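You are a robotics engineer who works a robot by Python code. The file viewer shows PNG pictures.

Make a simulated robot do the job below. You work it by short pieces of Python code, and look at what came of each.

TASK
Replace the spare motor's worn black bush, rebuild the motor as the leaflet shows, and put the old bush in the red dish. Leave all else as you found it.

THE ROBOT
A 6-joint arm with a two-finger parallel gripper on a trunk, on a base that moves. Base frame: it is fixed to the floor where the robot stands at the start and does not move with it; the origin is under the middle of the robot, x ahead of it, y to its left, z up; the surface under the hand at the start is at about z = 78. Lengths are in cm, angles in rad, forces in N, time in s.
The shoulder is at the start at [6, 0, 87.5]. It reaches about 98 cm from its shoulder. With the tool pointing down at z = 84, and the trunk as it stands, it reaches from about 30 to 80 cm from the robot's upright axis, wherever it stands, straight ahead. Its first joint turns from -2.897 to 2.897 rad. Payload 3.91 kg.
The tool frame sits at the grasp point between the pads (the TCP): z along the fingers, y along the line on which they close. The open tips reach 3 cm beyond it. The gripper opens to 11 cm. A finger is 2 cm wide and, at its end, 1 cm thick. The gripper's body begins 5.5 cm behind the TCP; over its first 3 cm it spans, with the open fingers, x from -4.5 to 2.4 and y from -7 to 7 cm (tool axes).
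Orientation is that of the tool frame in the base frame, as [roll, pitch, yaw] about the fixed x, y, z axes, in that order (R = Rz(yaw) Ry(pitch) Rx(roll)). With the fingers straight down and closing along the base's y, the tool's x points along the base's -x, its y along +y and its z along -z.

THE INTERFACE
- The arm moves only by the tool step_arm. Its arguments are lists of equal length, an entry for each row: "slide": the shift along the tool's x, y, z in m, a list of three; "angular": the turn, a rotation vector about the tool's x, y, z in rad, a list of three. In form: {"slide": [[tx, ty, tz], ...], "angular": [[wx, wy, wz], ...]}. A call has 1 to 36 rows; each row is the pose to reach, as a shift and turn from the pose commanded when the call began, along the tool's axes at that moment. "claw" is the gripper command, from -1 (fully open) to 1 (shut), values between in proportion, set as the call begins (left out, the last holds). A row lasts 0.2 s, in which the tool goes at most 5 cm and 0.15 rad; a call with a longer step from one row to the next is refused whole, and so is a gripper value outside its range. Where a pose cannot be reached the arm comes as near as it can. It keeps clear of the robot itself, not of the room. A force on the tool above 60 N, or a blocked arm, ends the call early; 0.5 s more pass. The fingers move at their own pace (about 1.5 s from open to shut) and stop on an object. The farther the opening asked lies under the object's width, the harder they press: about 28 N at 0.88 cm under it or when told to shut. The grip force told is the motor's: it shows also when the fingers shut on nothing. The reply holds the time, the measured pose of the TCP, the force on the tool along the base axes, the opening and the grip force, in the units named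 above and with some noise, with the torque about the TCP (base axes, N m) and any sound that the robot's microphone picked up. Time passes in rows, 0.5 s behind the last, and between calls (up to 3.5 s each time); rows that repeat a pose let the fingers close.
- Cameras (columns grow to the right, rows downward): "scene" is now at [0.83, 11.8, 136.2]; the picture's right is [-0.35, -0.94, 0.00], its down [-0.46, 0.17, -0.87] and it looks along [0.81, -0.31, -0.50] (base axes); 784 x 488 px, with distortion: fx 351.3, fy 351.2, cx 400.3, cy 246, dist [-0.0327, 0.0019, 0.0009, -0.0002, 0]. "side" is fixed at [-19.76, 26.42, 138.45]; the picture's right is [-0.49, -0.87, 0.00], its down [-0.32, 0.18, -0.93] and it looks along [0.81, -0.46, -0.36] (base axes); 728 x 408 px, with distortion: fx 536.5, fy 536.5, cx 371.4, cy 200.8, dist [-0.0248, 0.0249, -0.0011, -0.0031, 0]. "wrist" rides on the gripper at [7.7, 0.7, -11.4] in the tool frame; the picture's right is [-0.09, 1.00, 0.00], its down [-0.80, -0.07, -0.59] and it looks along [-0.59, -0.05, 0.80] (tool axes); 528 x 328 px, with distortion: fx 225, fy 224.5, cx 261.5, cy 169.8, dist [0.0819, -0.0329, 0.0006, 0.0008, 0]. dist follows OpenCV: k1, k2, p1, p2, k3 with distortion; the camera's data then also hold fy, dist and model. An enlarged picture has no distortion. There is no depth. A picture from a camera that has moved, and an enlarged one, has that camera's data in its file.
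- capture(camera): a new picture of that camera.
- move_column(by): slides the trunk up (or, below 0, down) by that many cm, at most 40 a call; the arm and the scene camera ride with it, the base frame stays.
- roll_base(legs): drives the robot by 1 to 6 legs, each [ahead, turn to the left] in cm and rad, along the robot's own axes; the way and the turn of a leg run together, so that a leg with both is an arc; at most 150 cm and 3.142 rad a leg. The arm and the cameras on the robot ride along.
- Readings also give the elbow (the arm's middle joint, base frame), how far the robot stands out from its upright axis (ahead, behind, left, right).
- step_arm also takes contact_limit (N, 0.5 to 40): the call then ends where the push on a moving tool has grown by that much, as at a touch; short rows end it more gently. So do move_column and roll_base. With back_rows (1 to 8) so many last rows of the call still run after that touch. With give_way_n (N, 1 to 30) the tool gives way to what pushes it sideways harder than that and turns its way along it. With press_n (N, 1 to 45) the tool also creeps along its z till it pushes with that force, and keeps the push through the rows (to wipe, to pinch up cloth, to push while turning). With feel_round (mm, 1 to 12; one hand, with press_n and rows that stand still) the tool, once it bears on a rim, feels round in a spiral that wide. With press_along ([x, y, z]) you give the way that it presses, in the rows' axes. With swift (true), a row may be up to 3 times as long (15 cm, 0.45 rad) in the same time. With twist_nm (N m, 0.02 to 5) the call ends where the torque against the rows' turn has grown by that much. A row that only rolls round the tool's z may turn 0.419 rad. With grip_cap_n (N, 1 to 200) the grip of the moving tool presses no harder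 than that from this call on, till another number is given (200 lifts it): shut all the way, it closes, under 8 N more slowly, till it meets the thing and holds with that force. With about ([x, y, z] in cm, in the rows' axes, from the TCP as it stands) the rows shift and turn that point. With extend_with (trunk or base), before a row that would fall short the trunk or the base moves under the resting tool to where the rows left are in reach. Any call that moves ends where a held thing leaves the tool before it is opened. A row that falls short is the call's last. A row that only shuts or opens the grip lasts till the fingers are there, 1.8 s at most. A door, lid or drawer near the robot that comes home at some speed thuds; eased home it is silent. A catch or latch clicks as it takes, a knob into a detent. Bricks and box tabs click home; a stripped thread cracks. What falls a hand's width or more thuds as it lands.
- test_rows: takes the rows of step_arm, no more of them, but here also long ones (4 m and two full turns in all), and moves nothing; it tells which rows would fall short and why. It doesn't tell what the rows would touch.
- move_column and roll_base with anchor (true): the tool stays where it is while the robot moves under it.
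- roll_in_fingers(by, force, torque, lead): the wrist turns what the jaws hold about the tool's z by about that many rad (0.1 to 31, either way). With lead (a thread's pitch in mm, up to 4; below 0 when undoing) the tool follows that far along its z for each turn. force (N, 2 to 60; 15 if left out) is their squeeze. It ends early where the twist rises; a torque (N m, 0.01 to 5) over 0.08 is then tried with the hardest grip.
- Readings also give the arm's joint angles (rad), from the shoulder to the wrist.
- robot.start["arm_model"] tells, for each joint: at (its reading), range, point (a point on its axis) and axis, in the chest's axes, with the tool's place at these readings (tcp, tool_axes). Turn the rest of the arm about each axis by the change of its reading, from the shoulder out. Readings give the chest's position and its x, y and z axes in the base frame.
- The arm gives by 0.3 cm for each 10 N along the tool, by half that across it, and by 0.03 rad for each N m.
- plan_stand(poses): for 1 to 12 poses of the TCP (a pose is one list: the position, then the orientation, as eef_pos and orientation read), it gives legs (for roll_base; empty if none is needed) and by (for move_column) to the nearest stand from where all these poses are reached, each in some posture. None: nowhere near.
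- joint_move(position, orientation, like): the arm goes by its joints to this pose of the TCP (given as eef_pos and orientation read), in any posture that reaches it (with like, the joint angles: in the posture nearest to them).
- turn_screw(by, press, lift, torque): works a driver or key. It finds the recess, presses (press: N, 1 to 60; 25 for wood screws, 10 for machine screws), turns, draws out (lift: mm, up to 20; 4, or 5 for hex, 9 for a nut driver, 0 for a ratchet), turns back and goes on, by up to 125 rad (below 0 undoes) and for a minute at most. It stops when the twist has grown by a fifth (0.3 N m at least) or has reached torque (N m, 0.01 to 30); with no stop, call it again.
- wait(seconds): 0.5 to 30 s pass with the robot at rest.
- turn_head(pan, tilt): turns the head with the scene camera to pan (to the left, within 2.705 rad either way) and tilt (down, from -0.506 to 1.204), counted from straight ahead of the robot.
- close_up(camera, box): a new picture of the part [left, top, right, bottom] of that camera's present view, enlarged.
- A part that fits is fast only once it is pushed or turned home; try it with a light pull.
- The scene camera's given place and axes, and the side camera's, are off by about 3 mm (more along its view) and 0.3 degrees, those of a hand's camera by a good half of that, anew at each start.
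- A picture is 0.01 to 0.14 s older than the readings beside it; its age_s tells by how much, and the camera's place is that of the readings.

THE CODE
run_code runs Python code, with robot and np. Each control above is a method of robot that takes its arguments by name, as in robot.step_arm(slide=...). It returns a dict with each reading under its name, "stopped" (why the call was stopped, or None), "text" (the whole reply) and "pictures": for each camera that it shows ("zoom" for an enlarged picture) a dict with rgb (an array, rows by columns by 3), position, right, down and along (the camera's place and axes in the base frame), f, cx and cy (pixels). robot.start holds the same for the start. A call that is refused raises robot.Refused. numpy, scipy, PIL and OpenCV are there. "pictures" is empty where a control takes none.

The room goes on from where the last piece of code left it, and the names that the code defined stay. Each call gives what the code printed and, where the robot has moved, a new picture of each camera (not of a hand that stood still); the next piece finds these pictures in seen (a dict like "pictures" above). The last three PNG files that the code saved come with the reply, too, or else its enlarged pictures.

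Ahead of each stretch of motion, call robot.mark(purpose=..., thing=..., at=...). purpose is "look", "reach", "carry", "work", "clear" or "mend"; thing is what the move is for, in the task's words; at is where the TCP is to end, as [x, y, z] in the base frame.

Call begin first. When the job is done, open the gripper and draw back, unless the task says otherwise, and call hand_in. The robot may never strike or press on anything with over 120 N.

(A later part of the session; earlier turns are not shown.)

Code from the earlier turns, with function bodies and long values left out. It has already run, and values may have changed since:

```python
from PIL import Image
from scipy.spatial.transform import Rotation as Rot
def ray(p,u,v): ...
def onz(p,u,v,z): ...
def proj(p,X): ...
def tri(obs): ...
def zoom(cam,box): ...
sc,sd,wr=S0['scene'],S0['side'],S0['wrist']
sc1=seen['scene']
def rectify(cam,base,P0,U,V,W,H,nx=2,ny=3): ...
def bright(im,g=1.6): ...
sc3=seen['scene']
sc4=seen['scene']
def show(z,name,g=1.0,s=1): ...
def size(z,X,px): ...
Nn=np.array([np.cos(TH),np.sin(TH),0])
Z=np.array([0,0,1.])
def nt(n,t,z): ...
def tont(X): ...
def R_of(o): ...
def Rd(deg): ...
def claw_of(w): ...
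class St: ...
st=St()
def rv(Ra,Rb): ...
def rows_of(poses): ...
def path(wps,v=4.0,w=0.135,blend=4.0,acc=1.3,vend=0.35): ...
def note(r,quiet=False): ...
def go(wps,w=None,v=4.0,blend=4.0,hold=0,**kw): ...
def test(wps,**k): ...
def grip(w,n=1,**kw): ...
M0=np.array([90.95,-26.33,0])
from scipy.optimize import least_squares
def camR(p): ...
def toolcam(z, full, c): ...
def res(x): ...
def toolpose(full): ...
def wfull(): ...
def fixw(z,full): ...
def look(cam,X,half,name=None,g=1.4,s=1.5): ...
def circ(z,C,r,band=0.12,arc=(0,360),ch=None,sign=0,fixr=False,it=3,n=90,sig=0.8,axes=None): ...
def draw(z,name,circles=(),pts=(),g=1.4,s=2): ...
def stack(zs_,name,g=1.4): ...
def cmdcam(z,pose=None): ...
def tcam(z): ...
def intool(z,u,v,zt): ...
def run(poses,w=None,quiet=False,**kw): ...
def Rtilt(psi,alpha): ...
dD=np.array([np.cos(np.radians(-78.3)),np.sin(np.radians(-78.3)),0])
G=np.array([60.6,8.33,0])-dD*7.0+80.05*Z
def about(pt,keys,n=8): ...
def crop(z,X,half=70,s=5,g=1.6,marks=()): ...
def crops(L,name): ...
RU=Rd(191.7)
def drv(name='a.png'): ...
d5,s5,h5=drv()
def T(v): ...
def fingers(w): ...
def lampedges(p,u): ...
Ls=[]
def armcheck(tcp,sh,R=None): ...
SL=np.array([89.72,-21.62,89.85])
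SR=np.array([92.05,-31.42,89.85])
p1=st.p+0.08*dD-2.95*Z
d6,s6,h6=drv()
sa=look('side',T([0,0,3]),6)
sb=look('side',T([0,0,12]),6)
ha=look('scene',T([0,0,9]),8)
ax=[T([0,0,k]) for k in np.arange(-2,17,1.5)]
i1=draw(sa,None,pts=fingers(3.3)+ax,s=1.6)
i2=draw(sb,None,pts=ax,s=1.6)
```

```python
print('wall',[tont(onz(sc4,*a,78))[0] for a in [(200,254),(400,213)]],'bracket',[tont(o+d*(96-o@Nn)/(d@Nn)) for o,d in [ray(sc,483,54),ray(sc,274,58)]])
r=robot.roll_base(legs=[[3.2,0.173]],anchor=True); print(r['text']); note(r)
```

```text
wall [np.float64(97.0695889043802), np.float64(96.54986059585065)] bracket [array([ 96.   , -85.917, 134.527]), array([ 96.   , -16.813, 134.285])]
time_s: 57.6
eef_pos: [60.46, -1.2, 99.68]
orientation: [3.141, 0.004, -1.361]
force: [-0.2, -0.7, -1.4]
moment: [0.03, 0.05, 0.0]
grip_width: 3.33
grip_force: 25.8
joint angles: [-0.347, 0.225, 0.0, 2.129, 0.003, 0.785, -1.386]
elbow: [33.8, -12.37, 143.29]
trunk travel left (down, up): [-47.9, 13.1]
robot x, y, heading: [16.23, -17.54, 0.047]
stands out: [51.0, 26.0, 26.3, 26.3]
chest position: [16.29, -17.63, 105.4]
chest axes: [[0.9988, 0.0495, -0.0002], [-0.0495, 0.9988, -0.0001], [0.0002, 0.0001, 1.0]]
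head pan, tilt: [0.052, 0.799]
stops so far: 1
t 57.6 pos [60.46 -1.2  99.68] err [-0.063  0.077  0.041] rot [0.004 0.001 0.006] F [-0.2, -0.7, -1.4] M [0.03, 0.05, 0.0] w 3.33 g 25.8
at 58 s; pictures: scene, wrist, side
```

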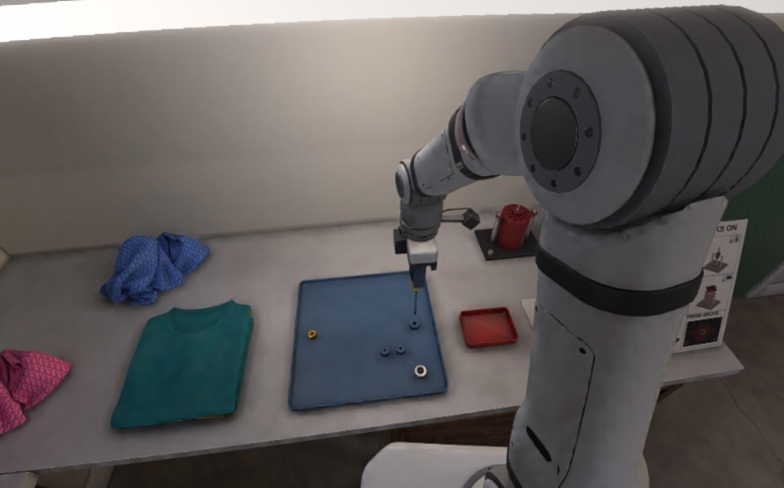

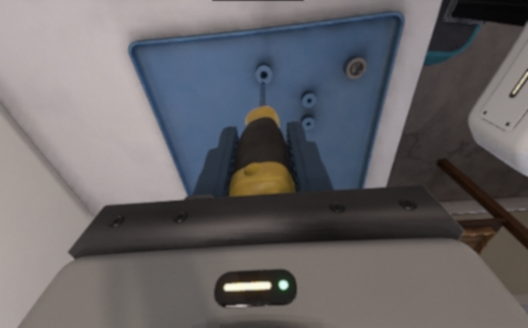

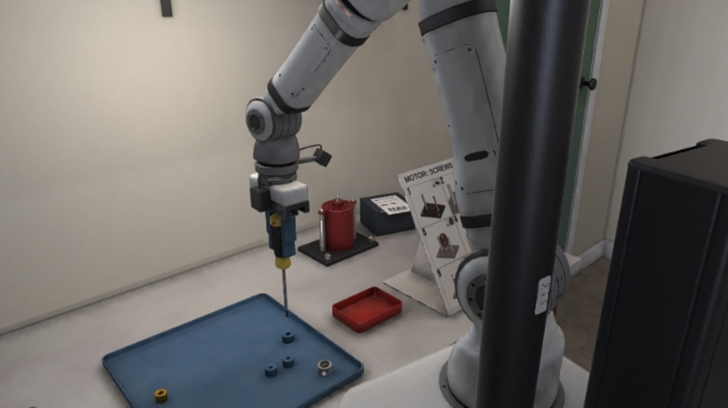

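```python
SH=np.array([22.28,-17.33,105.4]); LT=16.4; RS=Rd(160)
wps=[(nt(71,-30,102.5),Rd(178)),(nt(79,-39,107.8),Rd(164)),(SL+(LT+1.0)*Z,RS,2.0)]
test(wps); print([armcheck(p,SH) for p,R in path(wps)[3::2]])
r=go(wps)
def tipview(S,name='a.png'):
    w_=cmdcam(look('wrist',S,2.5)); s_=look('side',S+.5*Z,2);h_=look('scene',S+.5*Z,2)
    crops([crop(w_,S,half=70,s=4,g=1.3),crop(s_,S+.5*Z,half=70,s=4),crop(h_,S+.5*Z,half=70,s=4)],name); return w_,s_,h_
w_,s_,h_=tipview(SL)
```

```text
13 every row is in reach
['d 51.2 elbow z 141.8 lamp 7.5 easel 22.2', 'd 57.0 elbow z 139.8 lamp 5.1 easel 21.5', 'd 63.4 elbow z 137.3 lamp 3.2 easel 23.7', 'd 67.9 elbow z 134.7 lamp 2.8 easel 25.6', 'd 70.6 elbow z 132.1 lamp 3.9 easel 24.7']
t 60.9 pos [ 89.79 -21.65 107.12] err [ 0.07 -0.03 -0.13] rot [ 0.005 -0.     0.008] F [-0.6, 0.1, -1.8] M [0.01, 0.01, 0.03] w 3.33 g 25.8 joints allow a turn about the tool's z of: [4.189, -1.571]
at 61 s; pictures: scene, wrist, side, a.png
```

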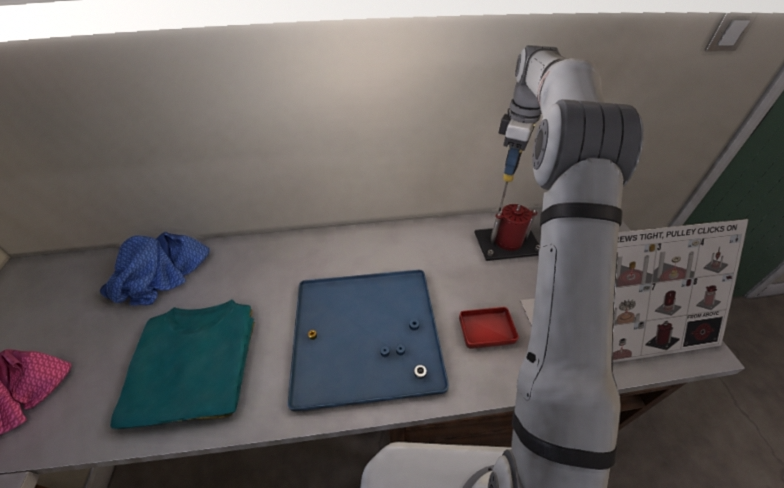

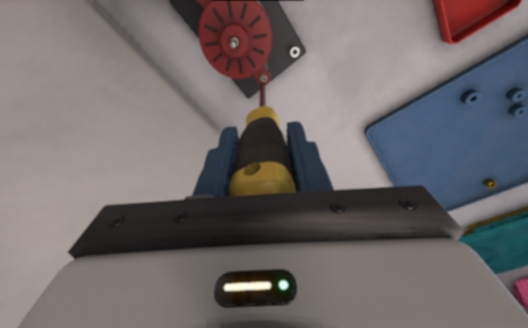

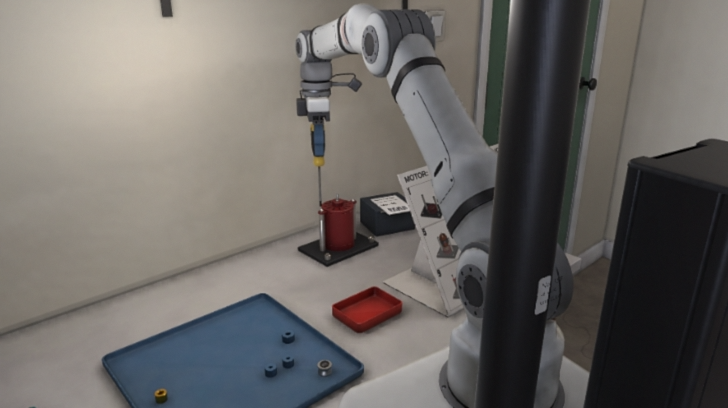

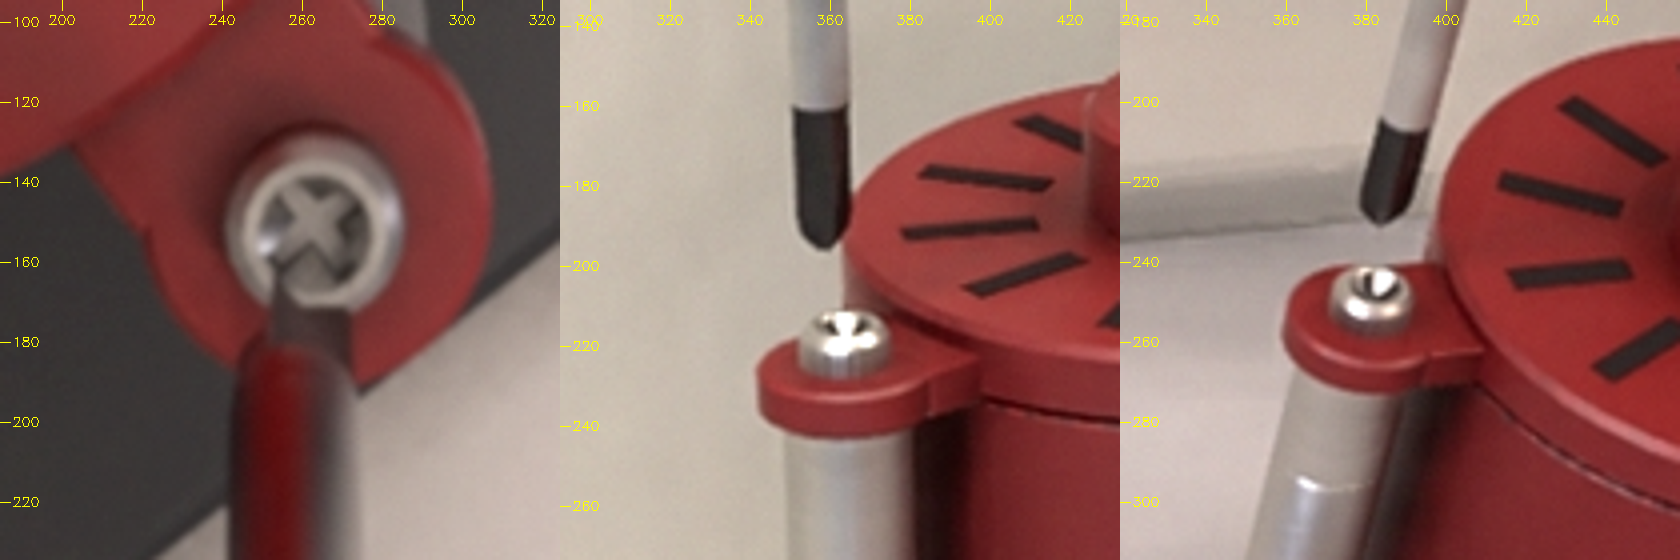

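```python
tipnow=T([0,0,LT]); st.R=Rot.from_rotvec([0.0035,0,0.007]).as_matrix()@st.R
tgt=T([0.14,0.12,LT+0.15]); SLc=tgt.copy(); print(tgt)
robot.mark(purpose='work',thing='left screw',at=list(tgt-LT*RS[:,2]))
r=run([(tgt-LT*RS[:,2],RS)])
w_,s_,h_=tipview(SL,'b.png')
r=robot.turn_screw(by=-45,press=10,lift=4); print(r['text']); note(r,True)
st.p,st.R=st.mp.copy(),st.mR.copy()
w_,s_,h_=tipview(SL)
```

```text
[ 89.56  -21.654  90.7  ]
t 61.4 pos [ 89.67 -21.57 106.8 ] err [ 0.11   0.084 -0.3  ] rot [-0.005 -0.002 -0.003] F [0.0, -0.5, -0.3] M [-0.01, -0.02, 0.01] w 3.33 g 26.0 joints allow a turn about the tool's z of: [4.189, -1.571]
time_s: 120.8
eef_pos: [89.73, -21.63, 106.64]
orientation: [3.141, 0.007, -0.951]
force: [-0.2, -0.2, -1.2]
moment: [-0.02, 0.0, 0.02]
grip_width: 3.32
grip_force: 26.2
joint angles: [0.115, 0.778, 0.0, 1.004, 0.003, 1.367, -2.257]
elbow: [52.87, -19.43, 131.06]
trunk travel left (down, up): [-47.9, 13.1]
robot x, y, heading: [16.22, -17.54, 0.047]
stands out: [79.3, 26.0, 26.3, 26.3]
chest position: [16.29, -17.63, 105.4]
chest axes: [[0.9988, 0.0495, -0.0002], [-0.0495, 0.9988, 0.0], [0.0002, 0.0, 1.0]]
head pan, tilt: [0.052, 0.799]
stops so far: 1
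turned: -15.149
at 121 s; pictures: scene, wrist, side, b.png, a.png
```

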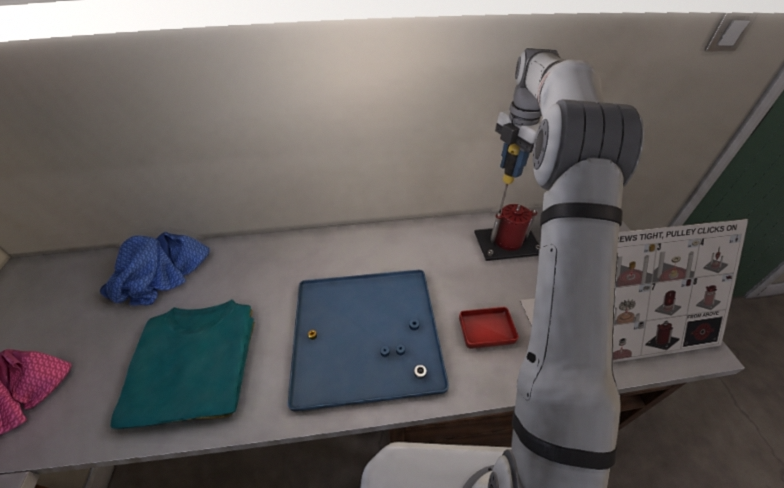

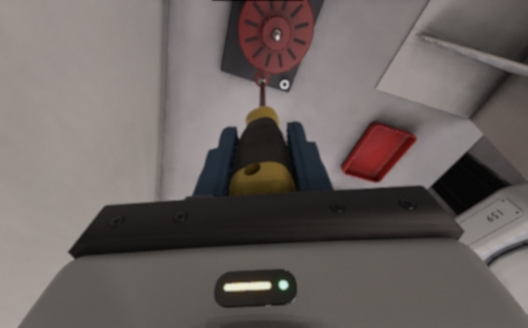

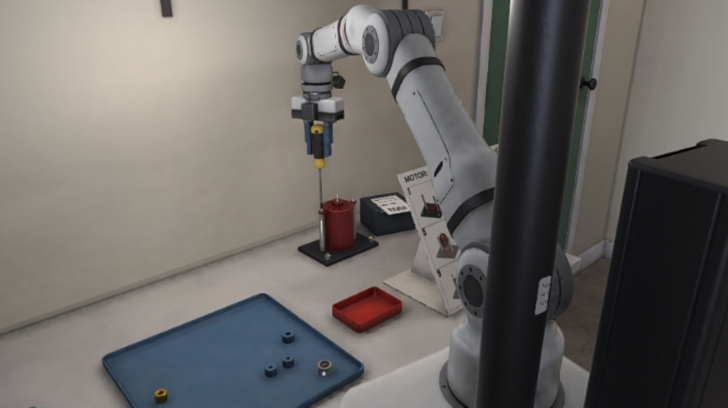

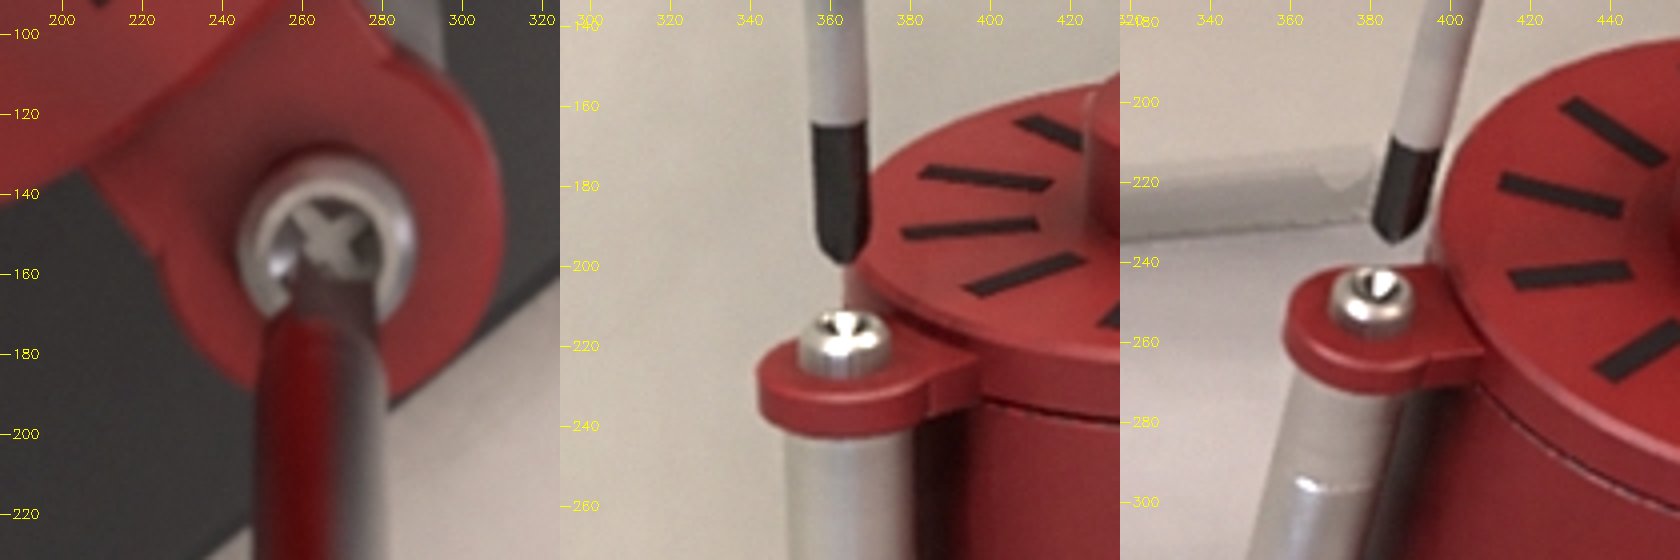

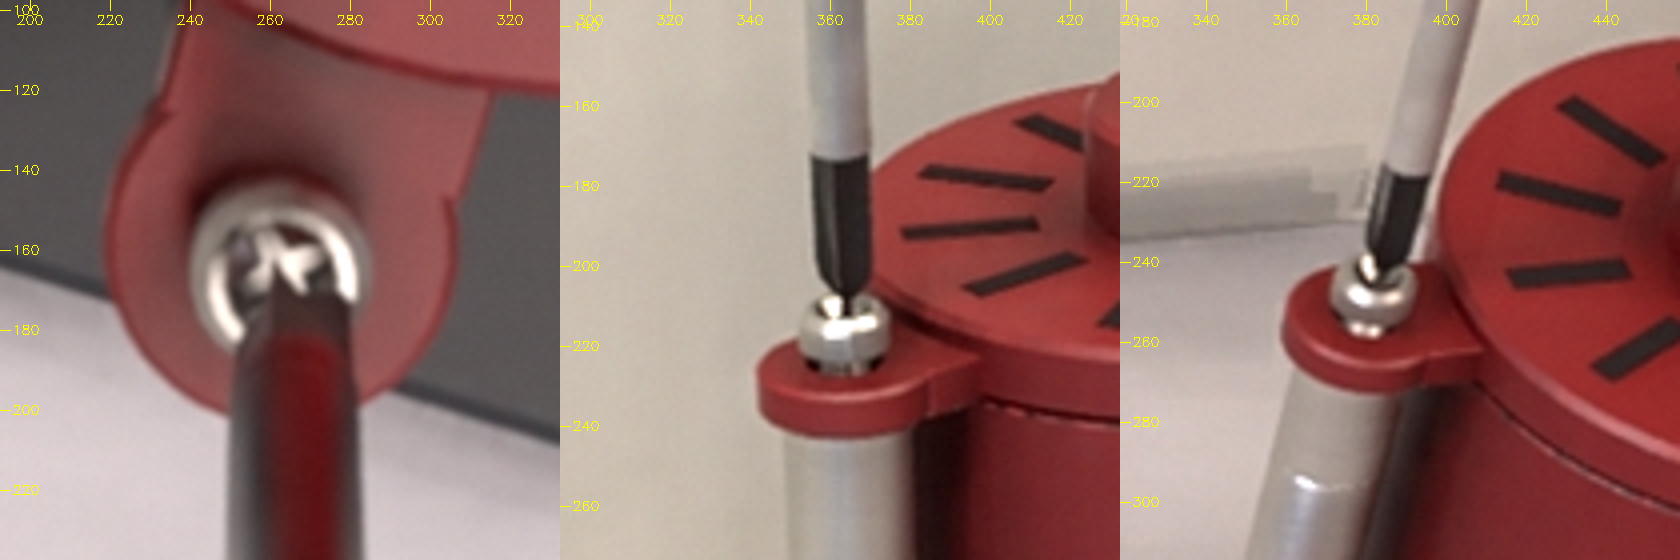

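```python
r=robot.turn_screw(by=-20,press=10,lift=4); note(r)
st.p,st.R=st.mp.copy(),st.mR.copy()
w_,s_,h_=tipview(SL)
```

```text
t 168.2 pos [ 89.48 -21.55 107.05] err [-0.25  0.08  0.41] rot [-0.007 -0.003 -0.346] F [-0.2, -0.3, -0.2] M [0.02, 0.02, 0.02] w 3.32 g 25.7 turned: -15.917
at 168 s; pictures: scene, wrist, side, a.png
```

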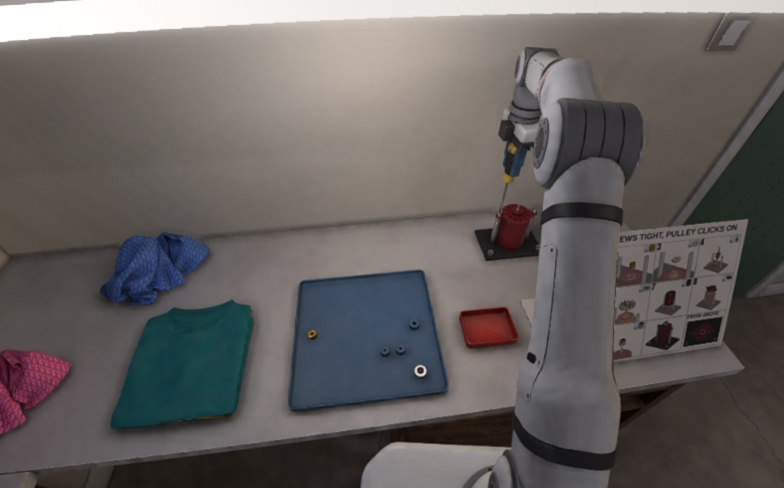

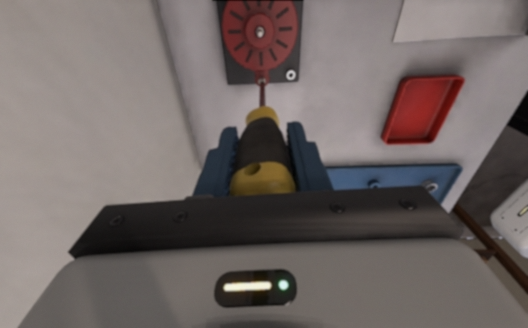

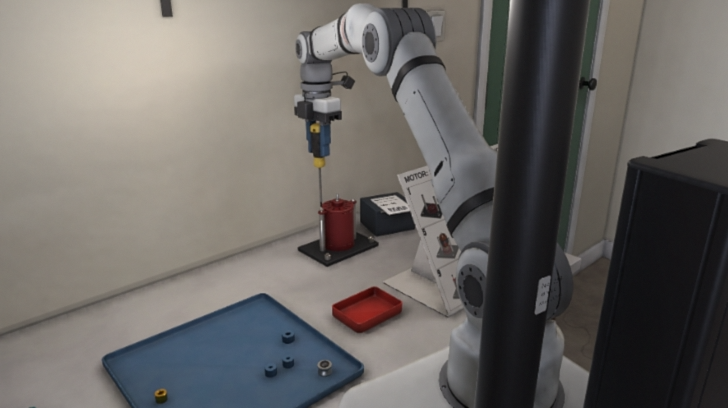

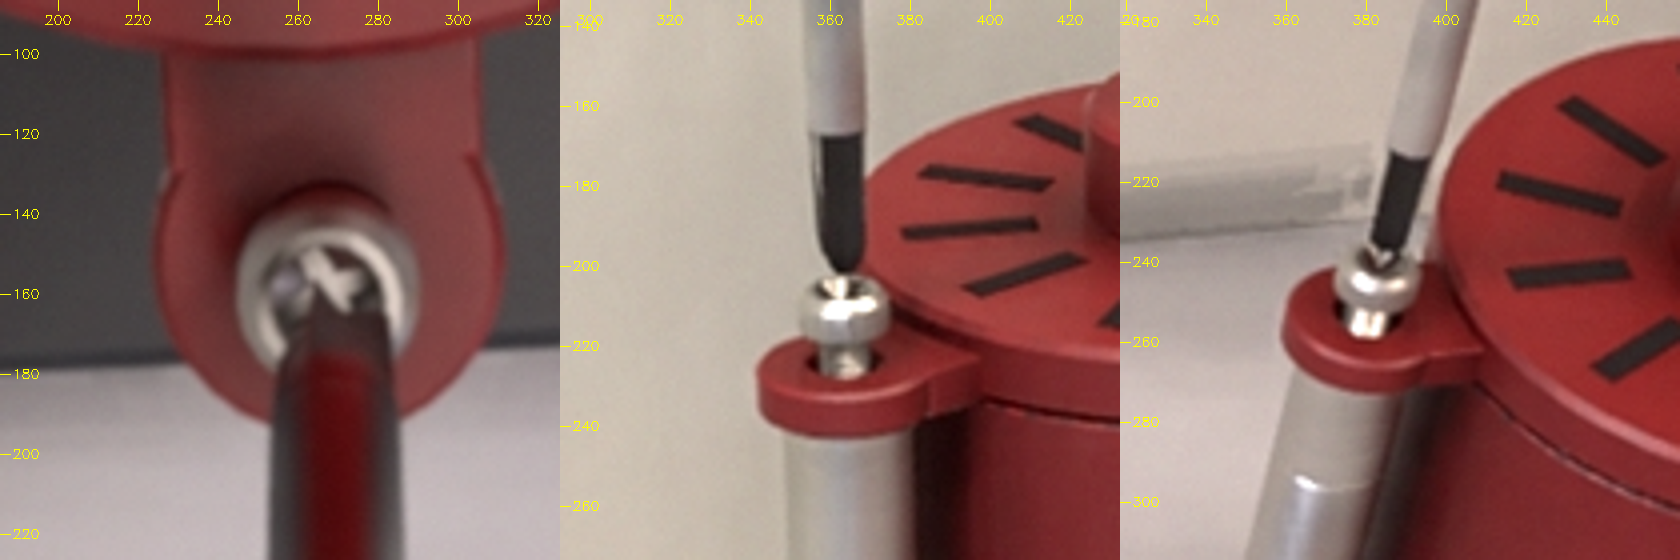

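```python
tip=T([0,0,LT]); print(tip)
tR=tip+np.array([2.33,-9.78,0.2]); mid=(tip+tR)/2-4.2*Nn+1.2*Z
robot.mark(purpose='carry',thing='screwdriver',at=list(tR+LT*Z))
wps=[(st.p+0.9*Z,st.R,1.0),(mid+LT*Z,Rd(178),2.5),(tR+(LT+.7)*Z,RS,2.5),(tR+LT*Z,RS,0.6)]
test(wps)
r=go(wps,blend=2.5)
w_,s_,h_=tipview(SR)
```

```text
[ 89.475 -21.568  90.65 ]
11 every row is in reach
t 170.9 pos [ 91.9  -31.35 106.97] err [ 0.095 -0.002 -0.28 ] rot [ 0.002 -0.004 -0.   ] F [-0.7, 0.5, -0.5] M [0.0, -0.01, -0.01] w 3.32 g 25.2 joints allow a turn about the tool's z of: [4.363, -1.571]
at 171 s; pictures: scene, wrist, side, a.png
```

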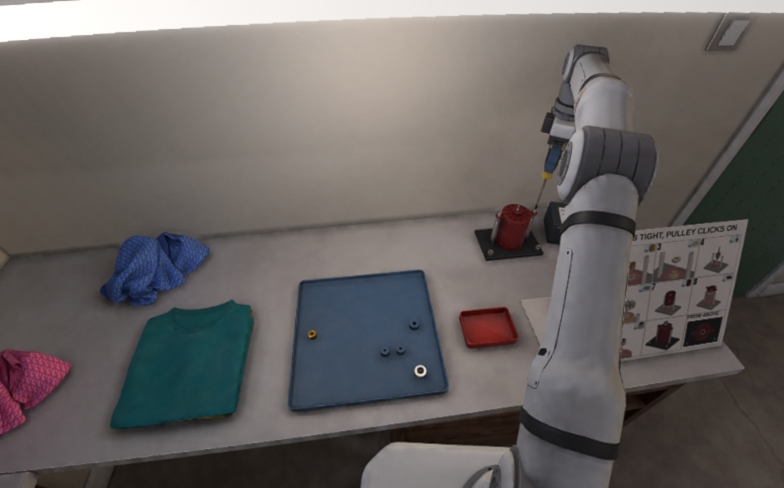

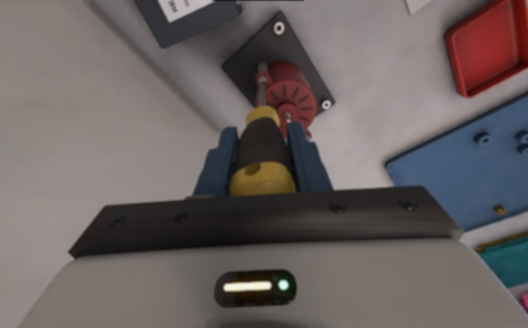

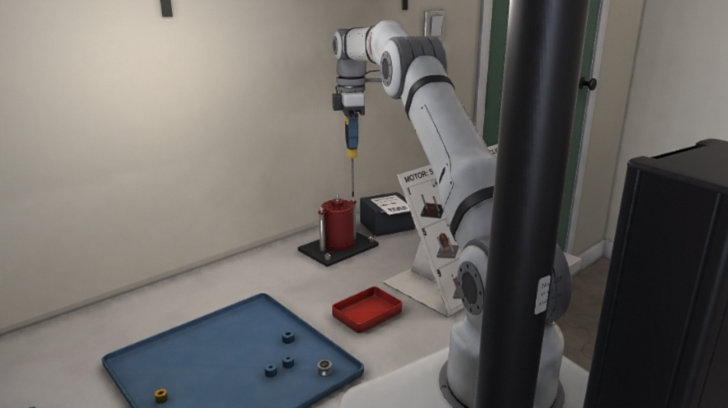

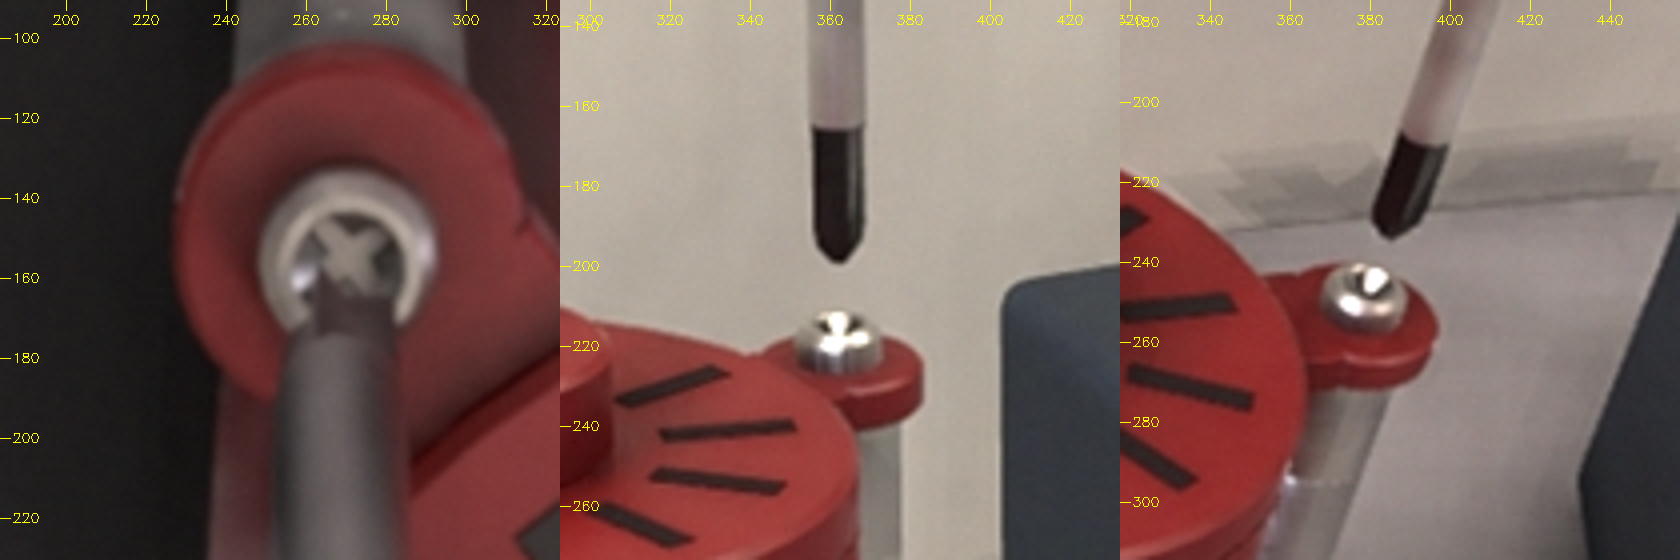

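```python
robot.mark(purpose='work',thing='right screw',at=list(st.p))
SRc=T([0,0,LT])
r=robot.turn_screw(by=-31,press=10,lift=4); note(r)
st.p,st.R=st.mp.copy(),st.mR.copy()
w_,s_,h_=tipview(SR)
```

```text
t 232.6 pos [ 91.78 -31.47 106.78] err [-0.025 -0.122 -0.47 ] rot [ 0.009 -0.003  0.823] F [-0.1, 0.3, -1.4] M [0.03, 0.0, 0.0] w 3.32 g 25.5 turned: -14.277
at 233 s; pictures: scene, wrist, side, a.png
```

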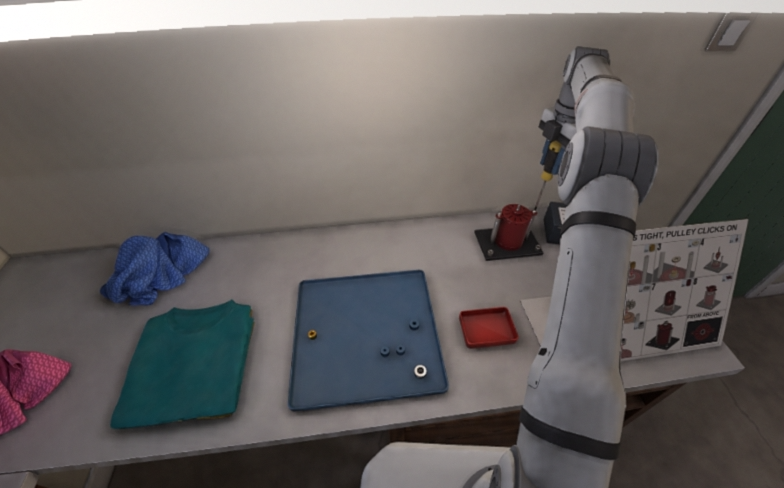

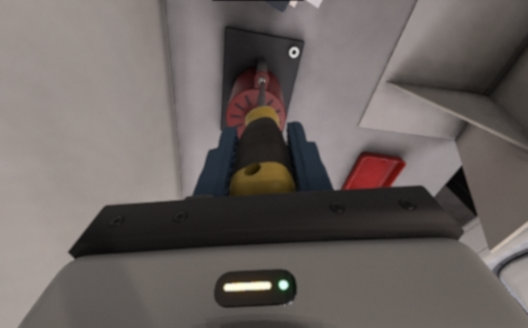

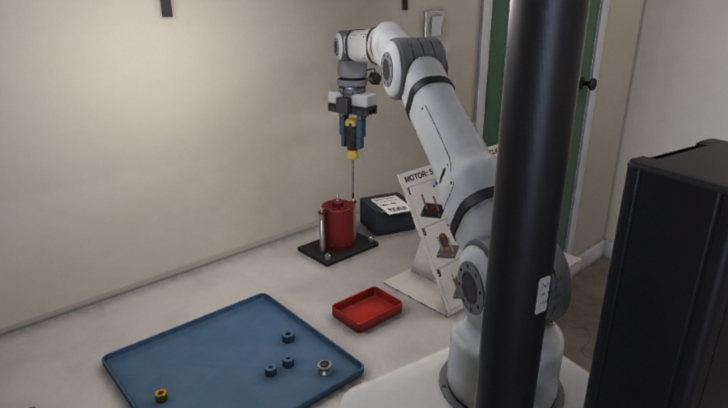

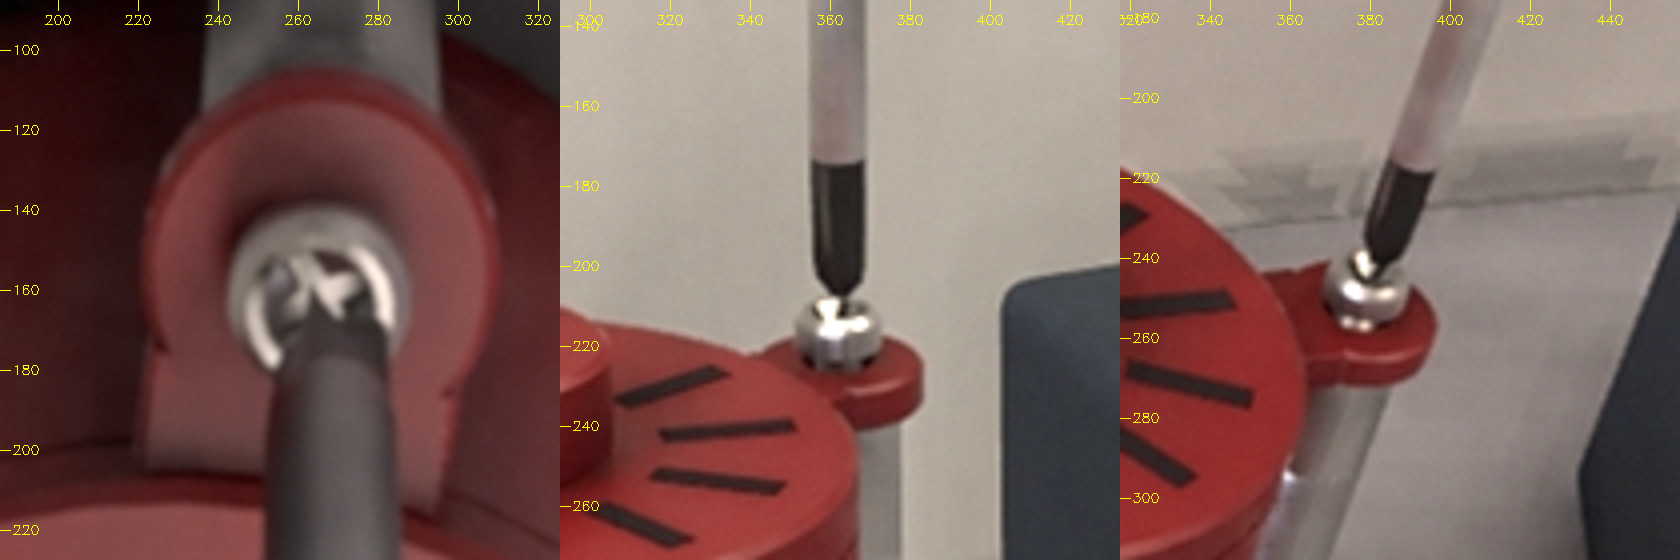

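```python
r=robot.turn_screw(by=-20,press=10,lift=4); note(r)
st.p,st.R=st.mp.copy(),st.mR.copy()
w_,s_,h_=tipview(SR)
f=wfull(); print(toolpose(f)[0]-st.p, st.R@rv(st.R,toolpose(f)[1]))
```

```text
t 279.0 pos [ 92.01 -31.33 106.86] err [0.23 0.14 0.08] rot [ 0.001  0.007 -0.341] F [-0.3, -0.3, -0.1] M [-0.02, 0.0, 0.02] w 3.32 g 25.6 turned: -15.935
[ 0.099 -0.14   0.002] [-0.002 -0.004 -0.001]
at 279 s; pictures: scene, wrist, side, a.png
```

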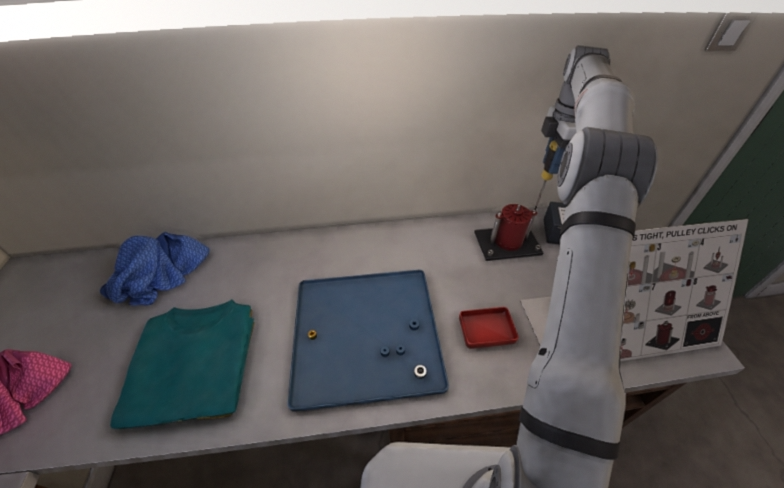

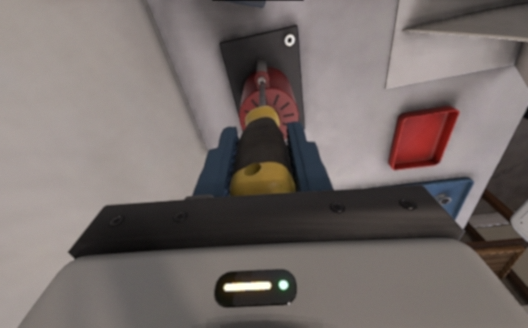

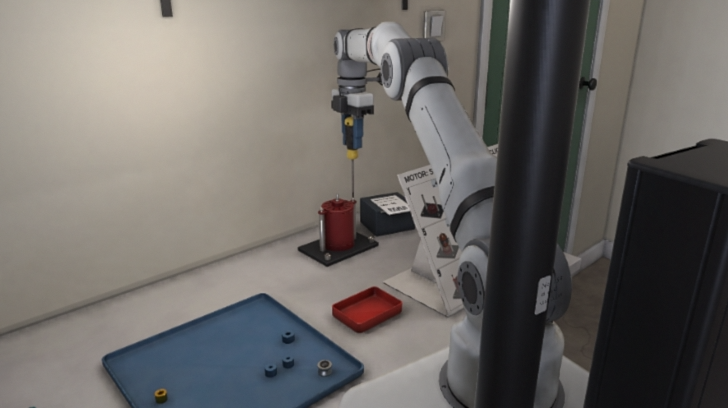

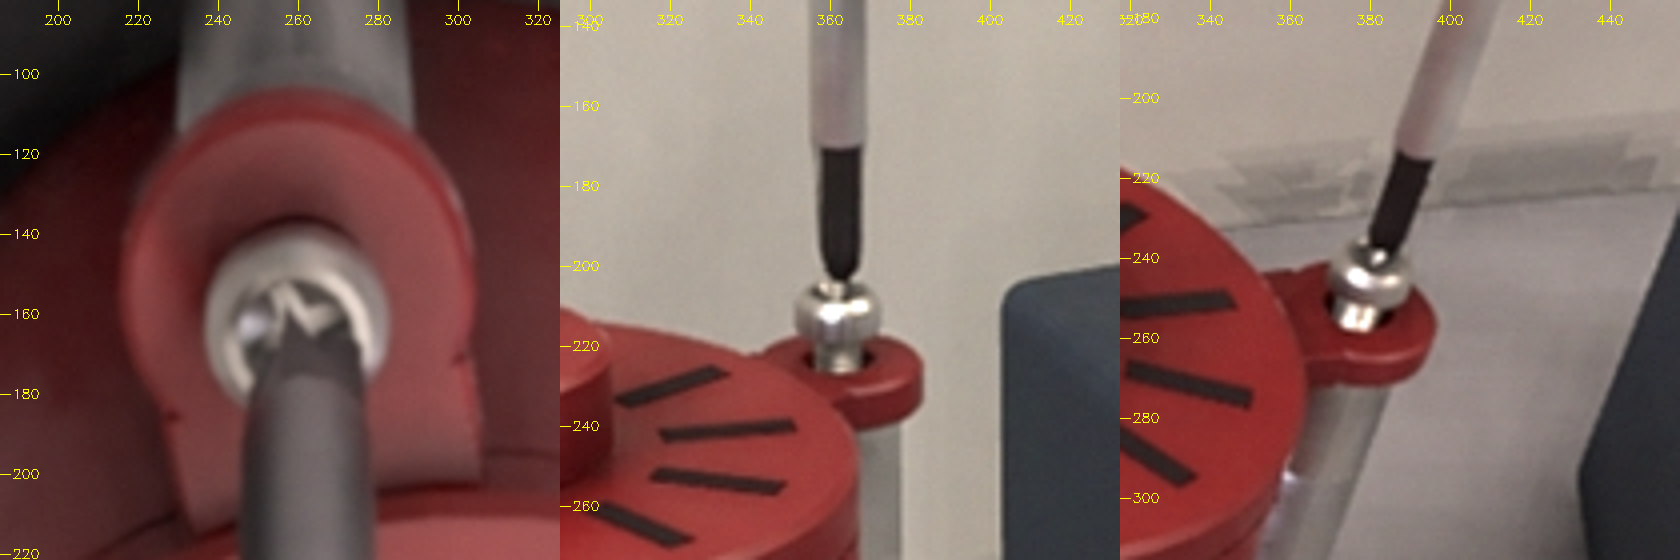

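```python
f=wfull(); tp,tR_=toolpose(f); st.p=(st.p+tp)/2+np.array([-0.1,0,0.1]); st.R=st.R@Rot.from_rotvec(rv(st.R,tR_)/2).as_matrix()
RL=Rtilt(191.7,30); tipL=np.array([0,0,LT]); tip0=np.array([62.70,-1.58,78.6])
def lay_path():
    tip=T(tipL); k=about(tipL,[(tip+1.2*Z,st.R),(nt(76,-46,91.3),RU),(nt(70,-31,86.5),Rtilt(191.7,80)),(tip0+3*Z,RL),(tip0+0.3*Z,RL)])
    return k
wps=lay_path(); test(wps,blend=3); print([armcheck(p,SH,R) for p,R in path(wps,blend=3)[2::3]])
robot.mark(purpose='carry',thing='screwdriver',at=[58.8,14.8,80.8])
r=go(wps,blend=3)
s2=look('side',tip0-dD*8+3*Z,8);s3=look('side',tip0,2.5);stack([s2,s3],'b.png')
```

```text
19 every row is in reach
['d 69.4 elbow z 133.5 lamp 3.6 easel 24.0', 'd 61.1 elbow z 138.6 lamp 3.7 easel 22.1', 'd 55.2 elbow z 140.3 lamp 5.7 easel 25.0', 'd 53.0 elbow z 138.7 lamp 8.9 easel 34.9', 'd 55.6 elbow z 132.6 lamp 11.3 easel 43.9', 'd 58.5 elbow z 126.6 lamp 13.6 easel 44.8']
t 283.1 pos [60.23 12.52 87.17] err [0.41  0.192 0.07 ] rot [ 0.004  0.002 -0.005] F [0.1, -0.7, 0.2] M [0.05, 0.01, 0.02] w 3.32 g 25.6 joints allow a turn about the tool's z of: [3.316, -2.443]
at 283 s; pictures: scene, wrist, side, b.png
```

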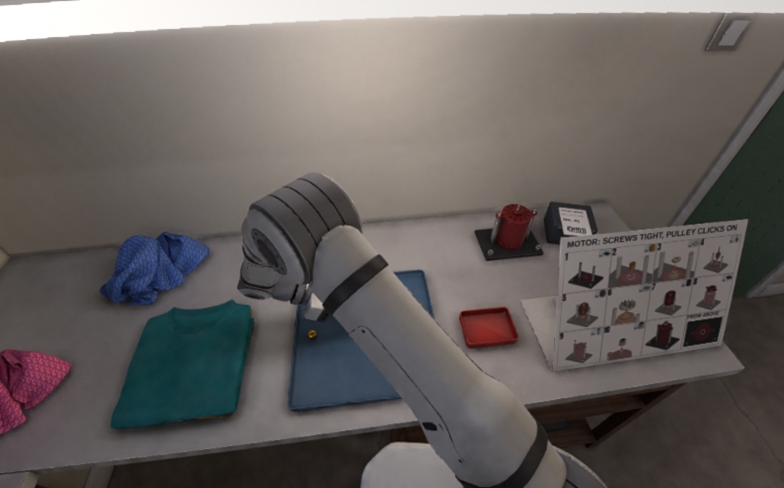

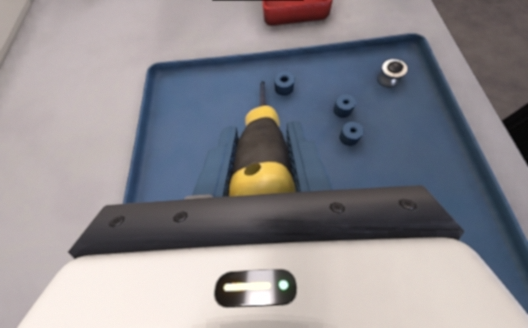

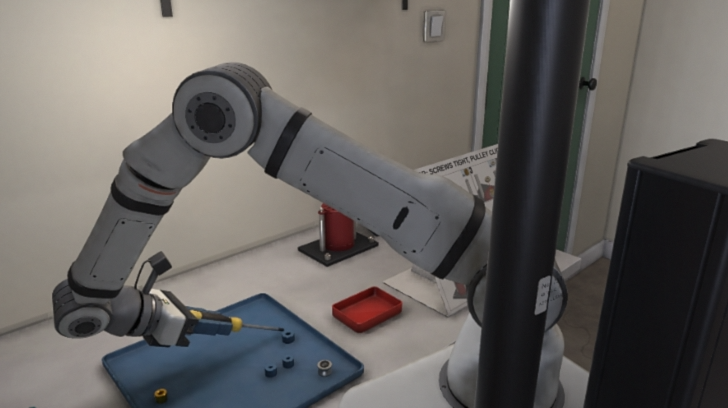

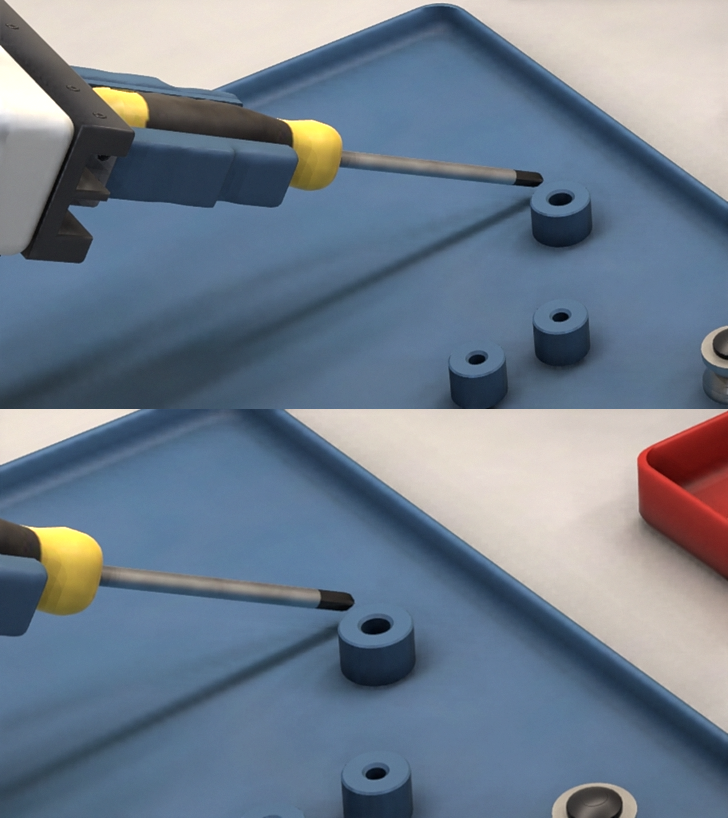

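```python
def adj(dp=(0,0,0),dr=(0,0,0)):
    st.p=st.p+np.array(dp,float); st.R=Rot.from_rotvec(dr).as_matrix()@st.R
adj((0.35,0.12,0.05),(0.003,0.001,-0.006))
cp=np.array([0,0,-0.9]); tipf=np.r_[tip0[:2],78.5]
def lay_arc():
    out=[]
    for a in np.radians(np.linspace(30,np.degrees(np.arcsin((81.32-78.5)/17.3)),6)):
        out.append((tipf+17.3*(-dD*np.cos(a)+Z*np.sin(a))-RL@cp,RL,1.0))
    return out
r=go(lay_arc(),w=0,grip_cap_n=4,blend=0.4,contact_limit=6)
s2=look('side',G+3*dD+1*Z,6)
robot.mark(purpose='clear',thing='screwdriver',at=list(st.p+7*Z))
r=grip(3.9,n=3,grip_cap_n=200)
s3=look('side',G+3*dD+1*Z,6);stack([s2,s3],'b.png')
d7=look('wrist',G+dD*5,9,'a.png',s=2)
```

```text
t 286.6 pos [59.18 14.33 80.81] err [-0.217 -0.041 -0.06 ] rot [0.    0.    0.001] F [0.0, 0.8, 3.4] M [-0.08, 0.0, -0.02] w 3.18 g 2.2 joints allow a turn about the tool's z of: [3.316, -2.618]
t 287.9 pos [59.19 14.34 80.81] err [-0.207 -0.031 -0.06 ] rot [0.    0.    0.001] F [-0.5, 1.1, 1.6] M [-0.02, -0.01, 0.02] w 3.87 g 0.0 mean force: [-0.19, -0.3, 1.26] joints allow a turn about the tool's z of: [3.316, -2.618]
at 288 s; pictures: scene, wrist, side, b.png, a.png
```

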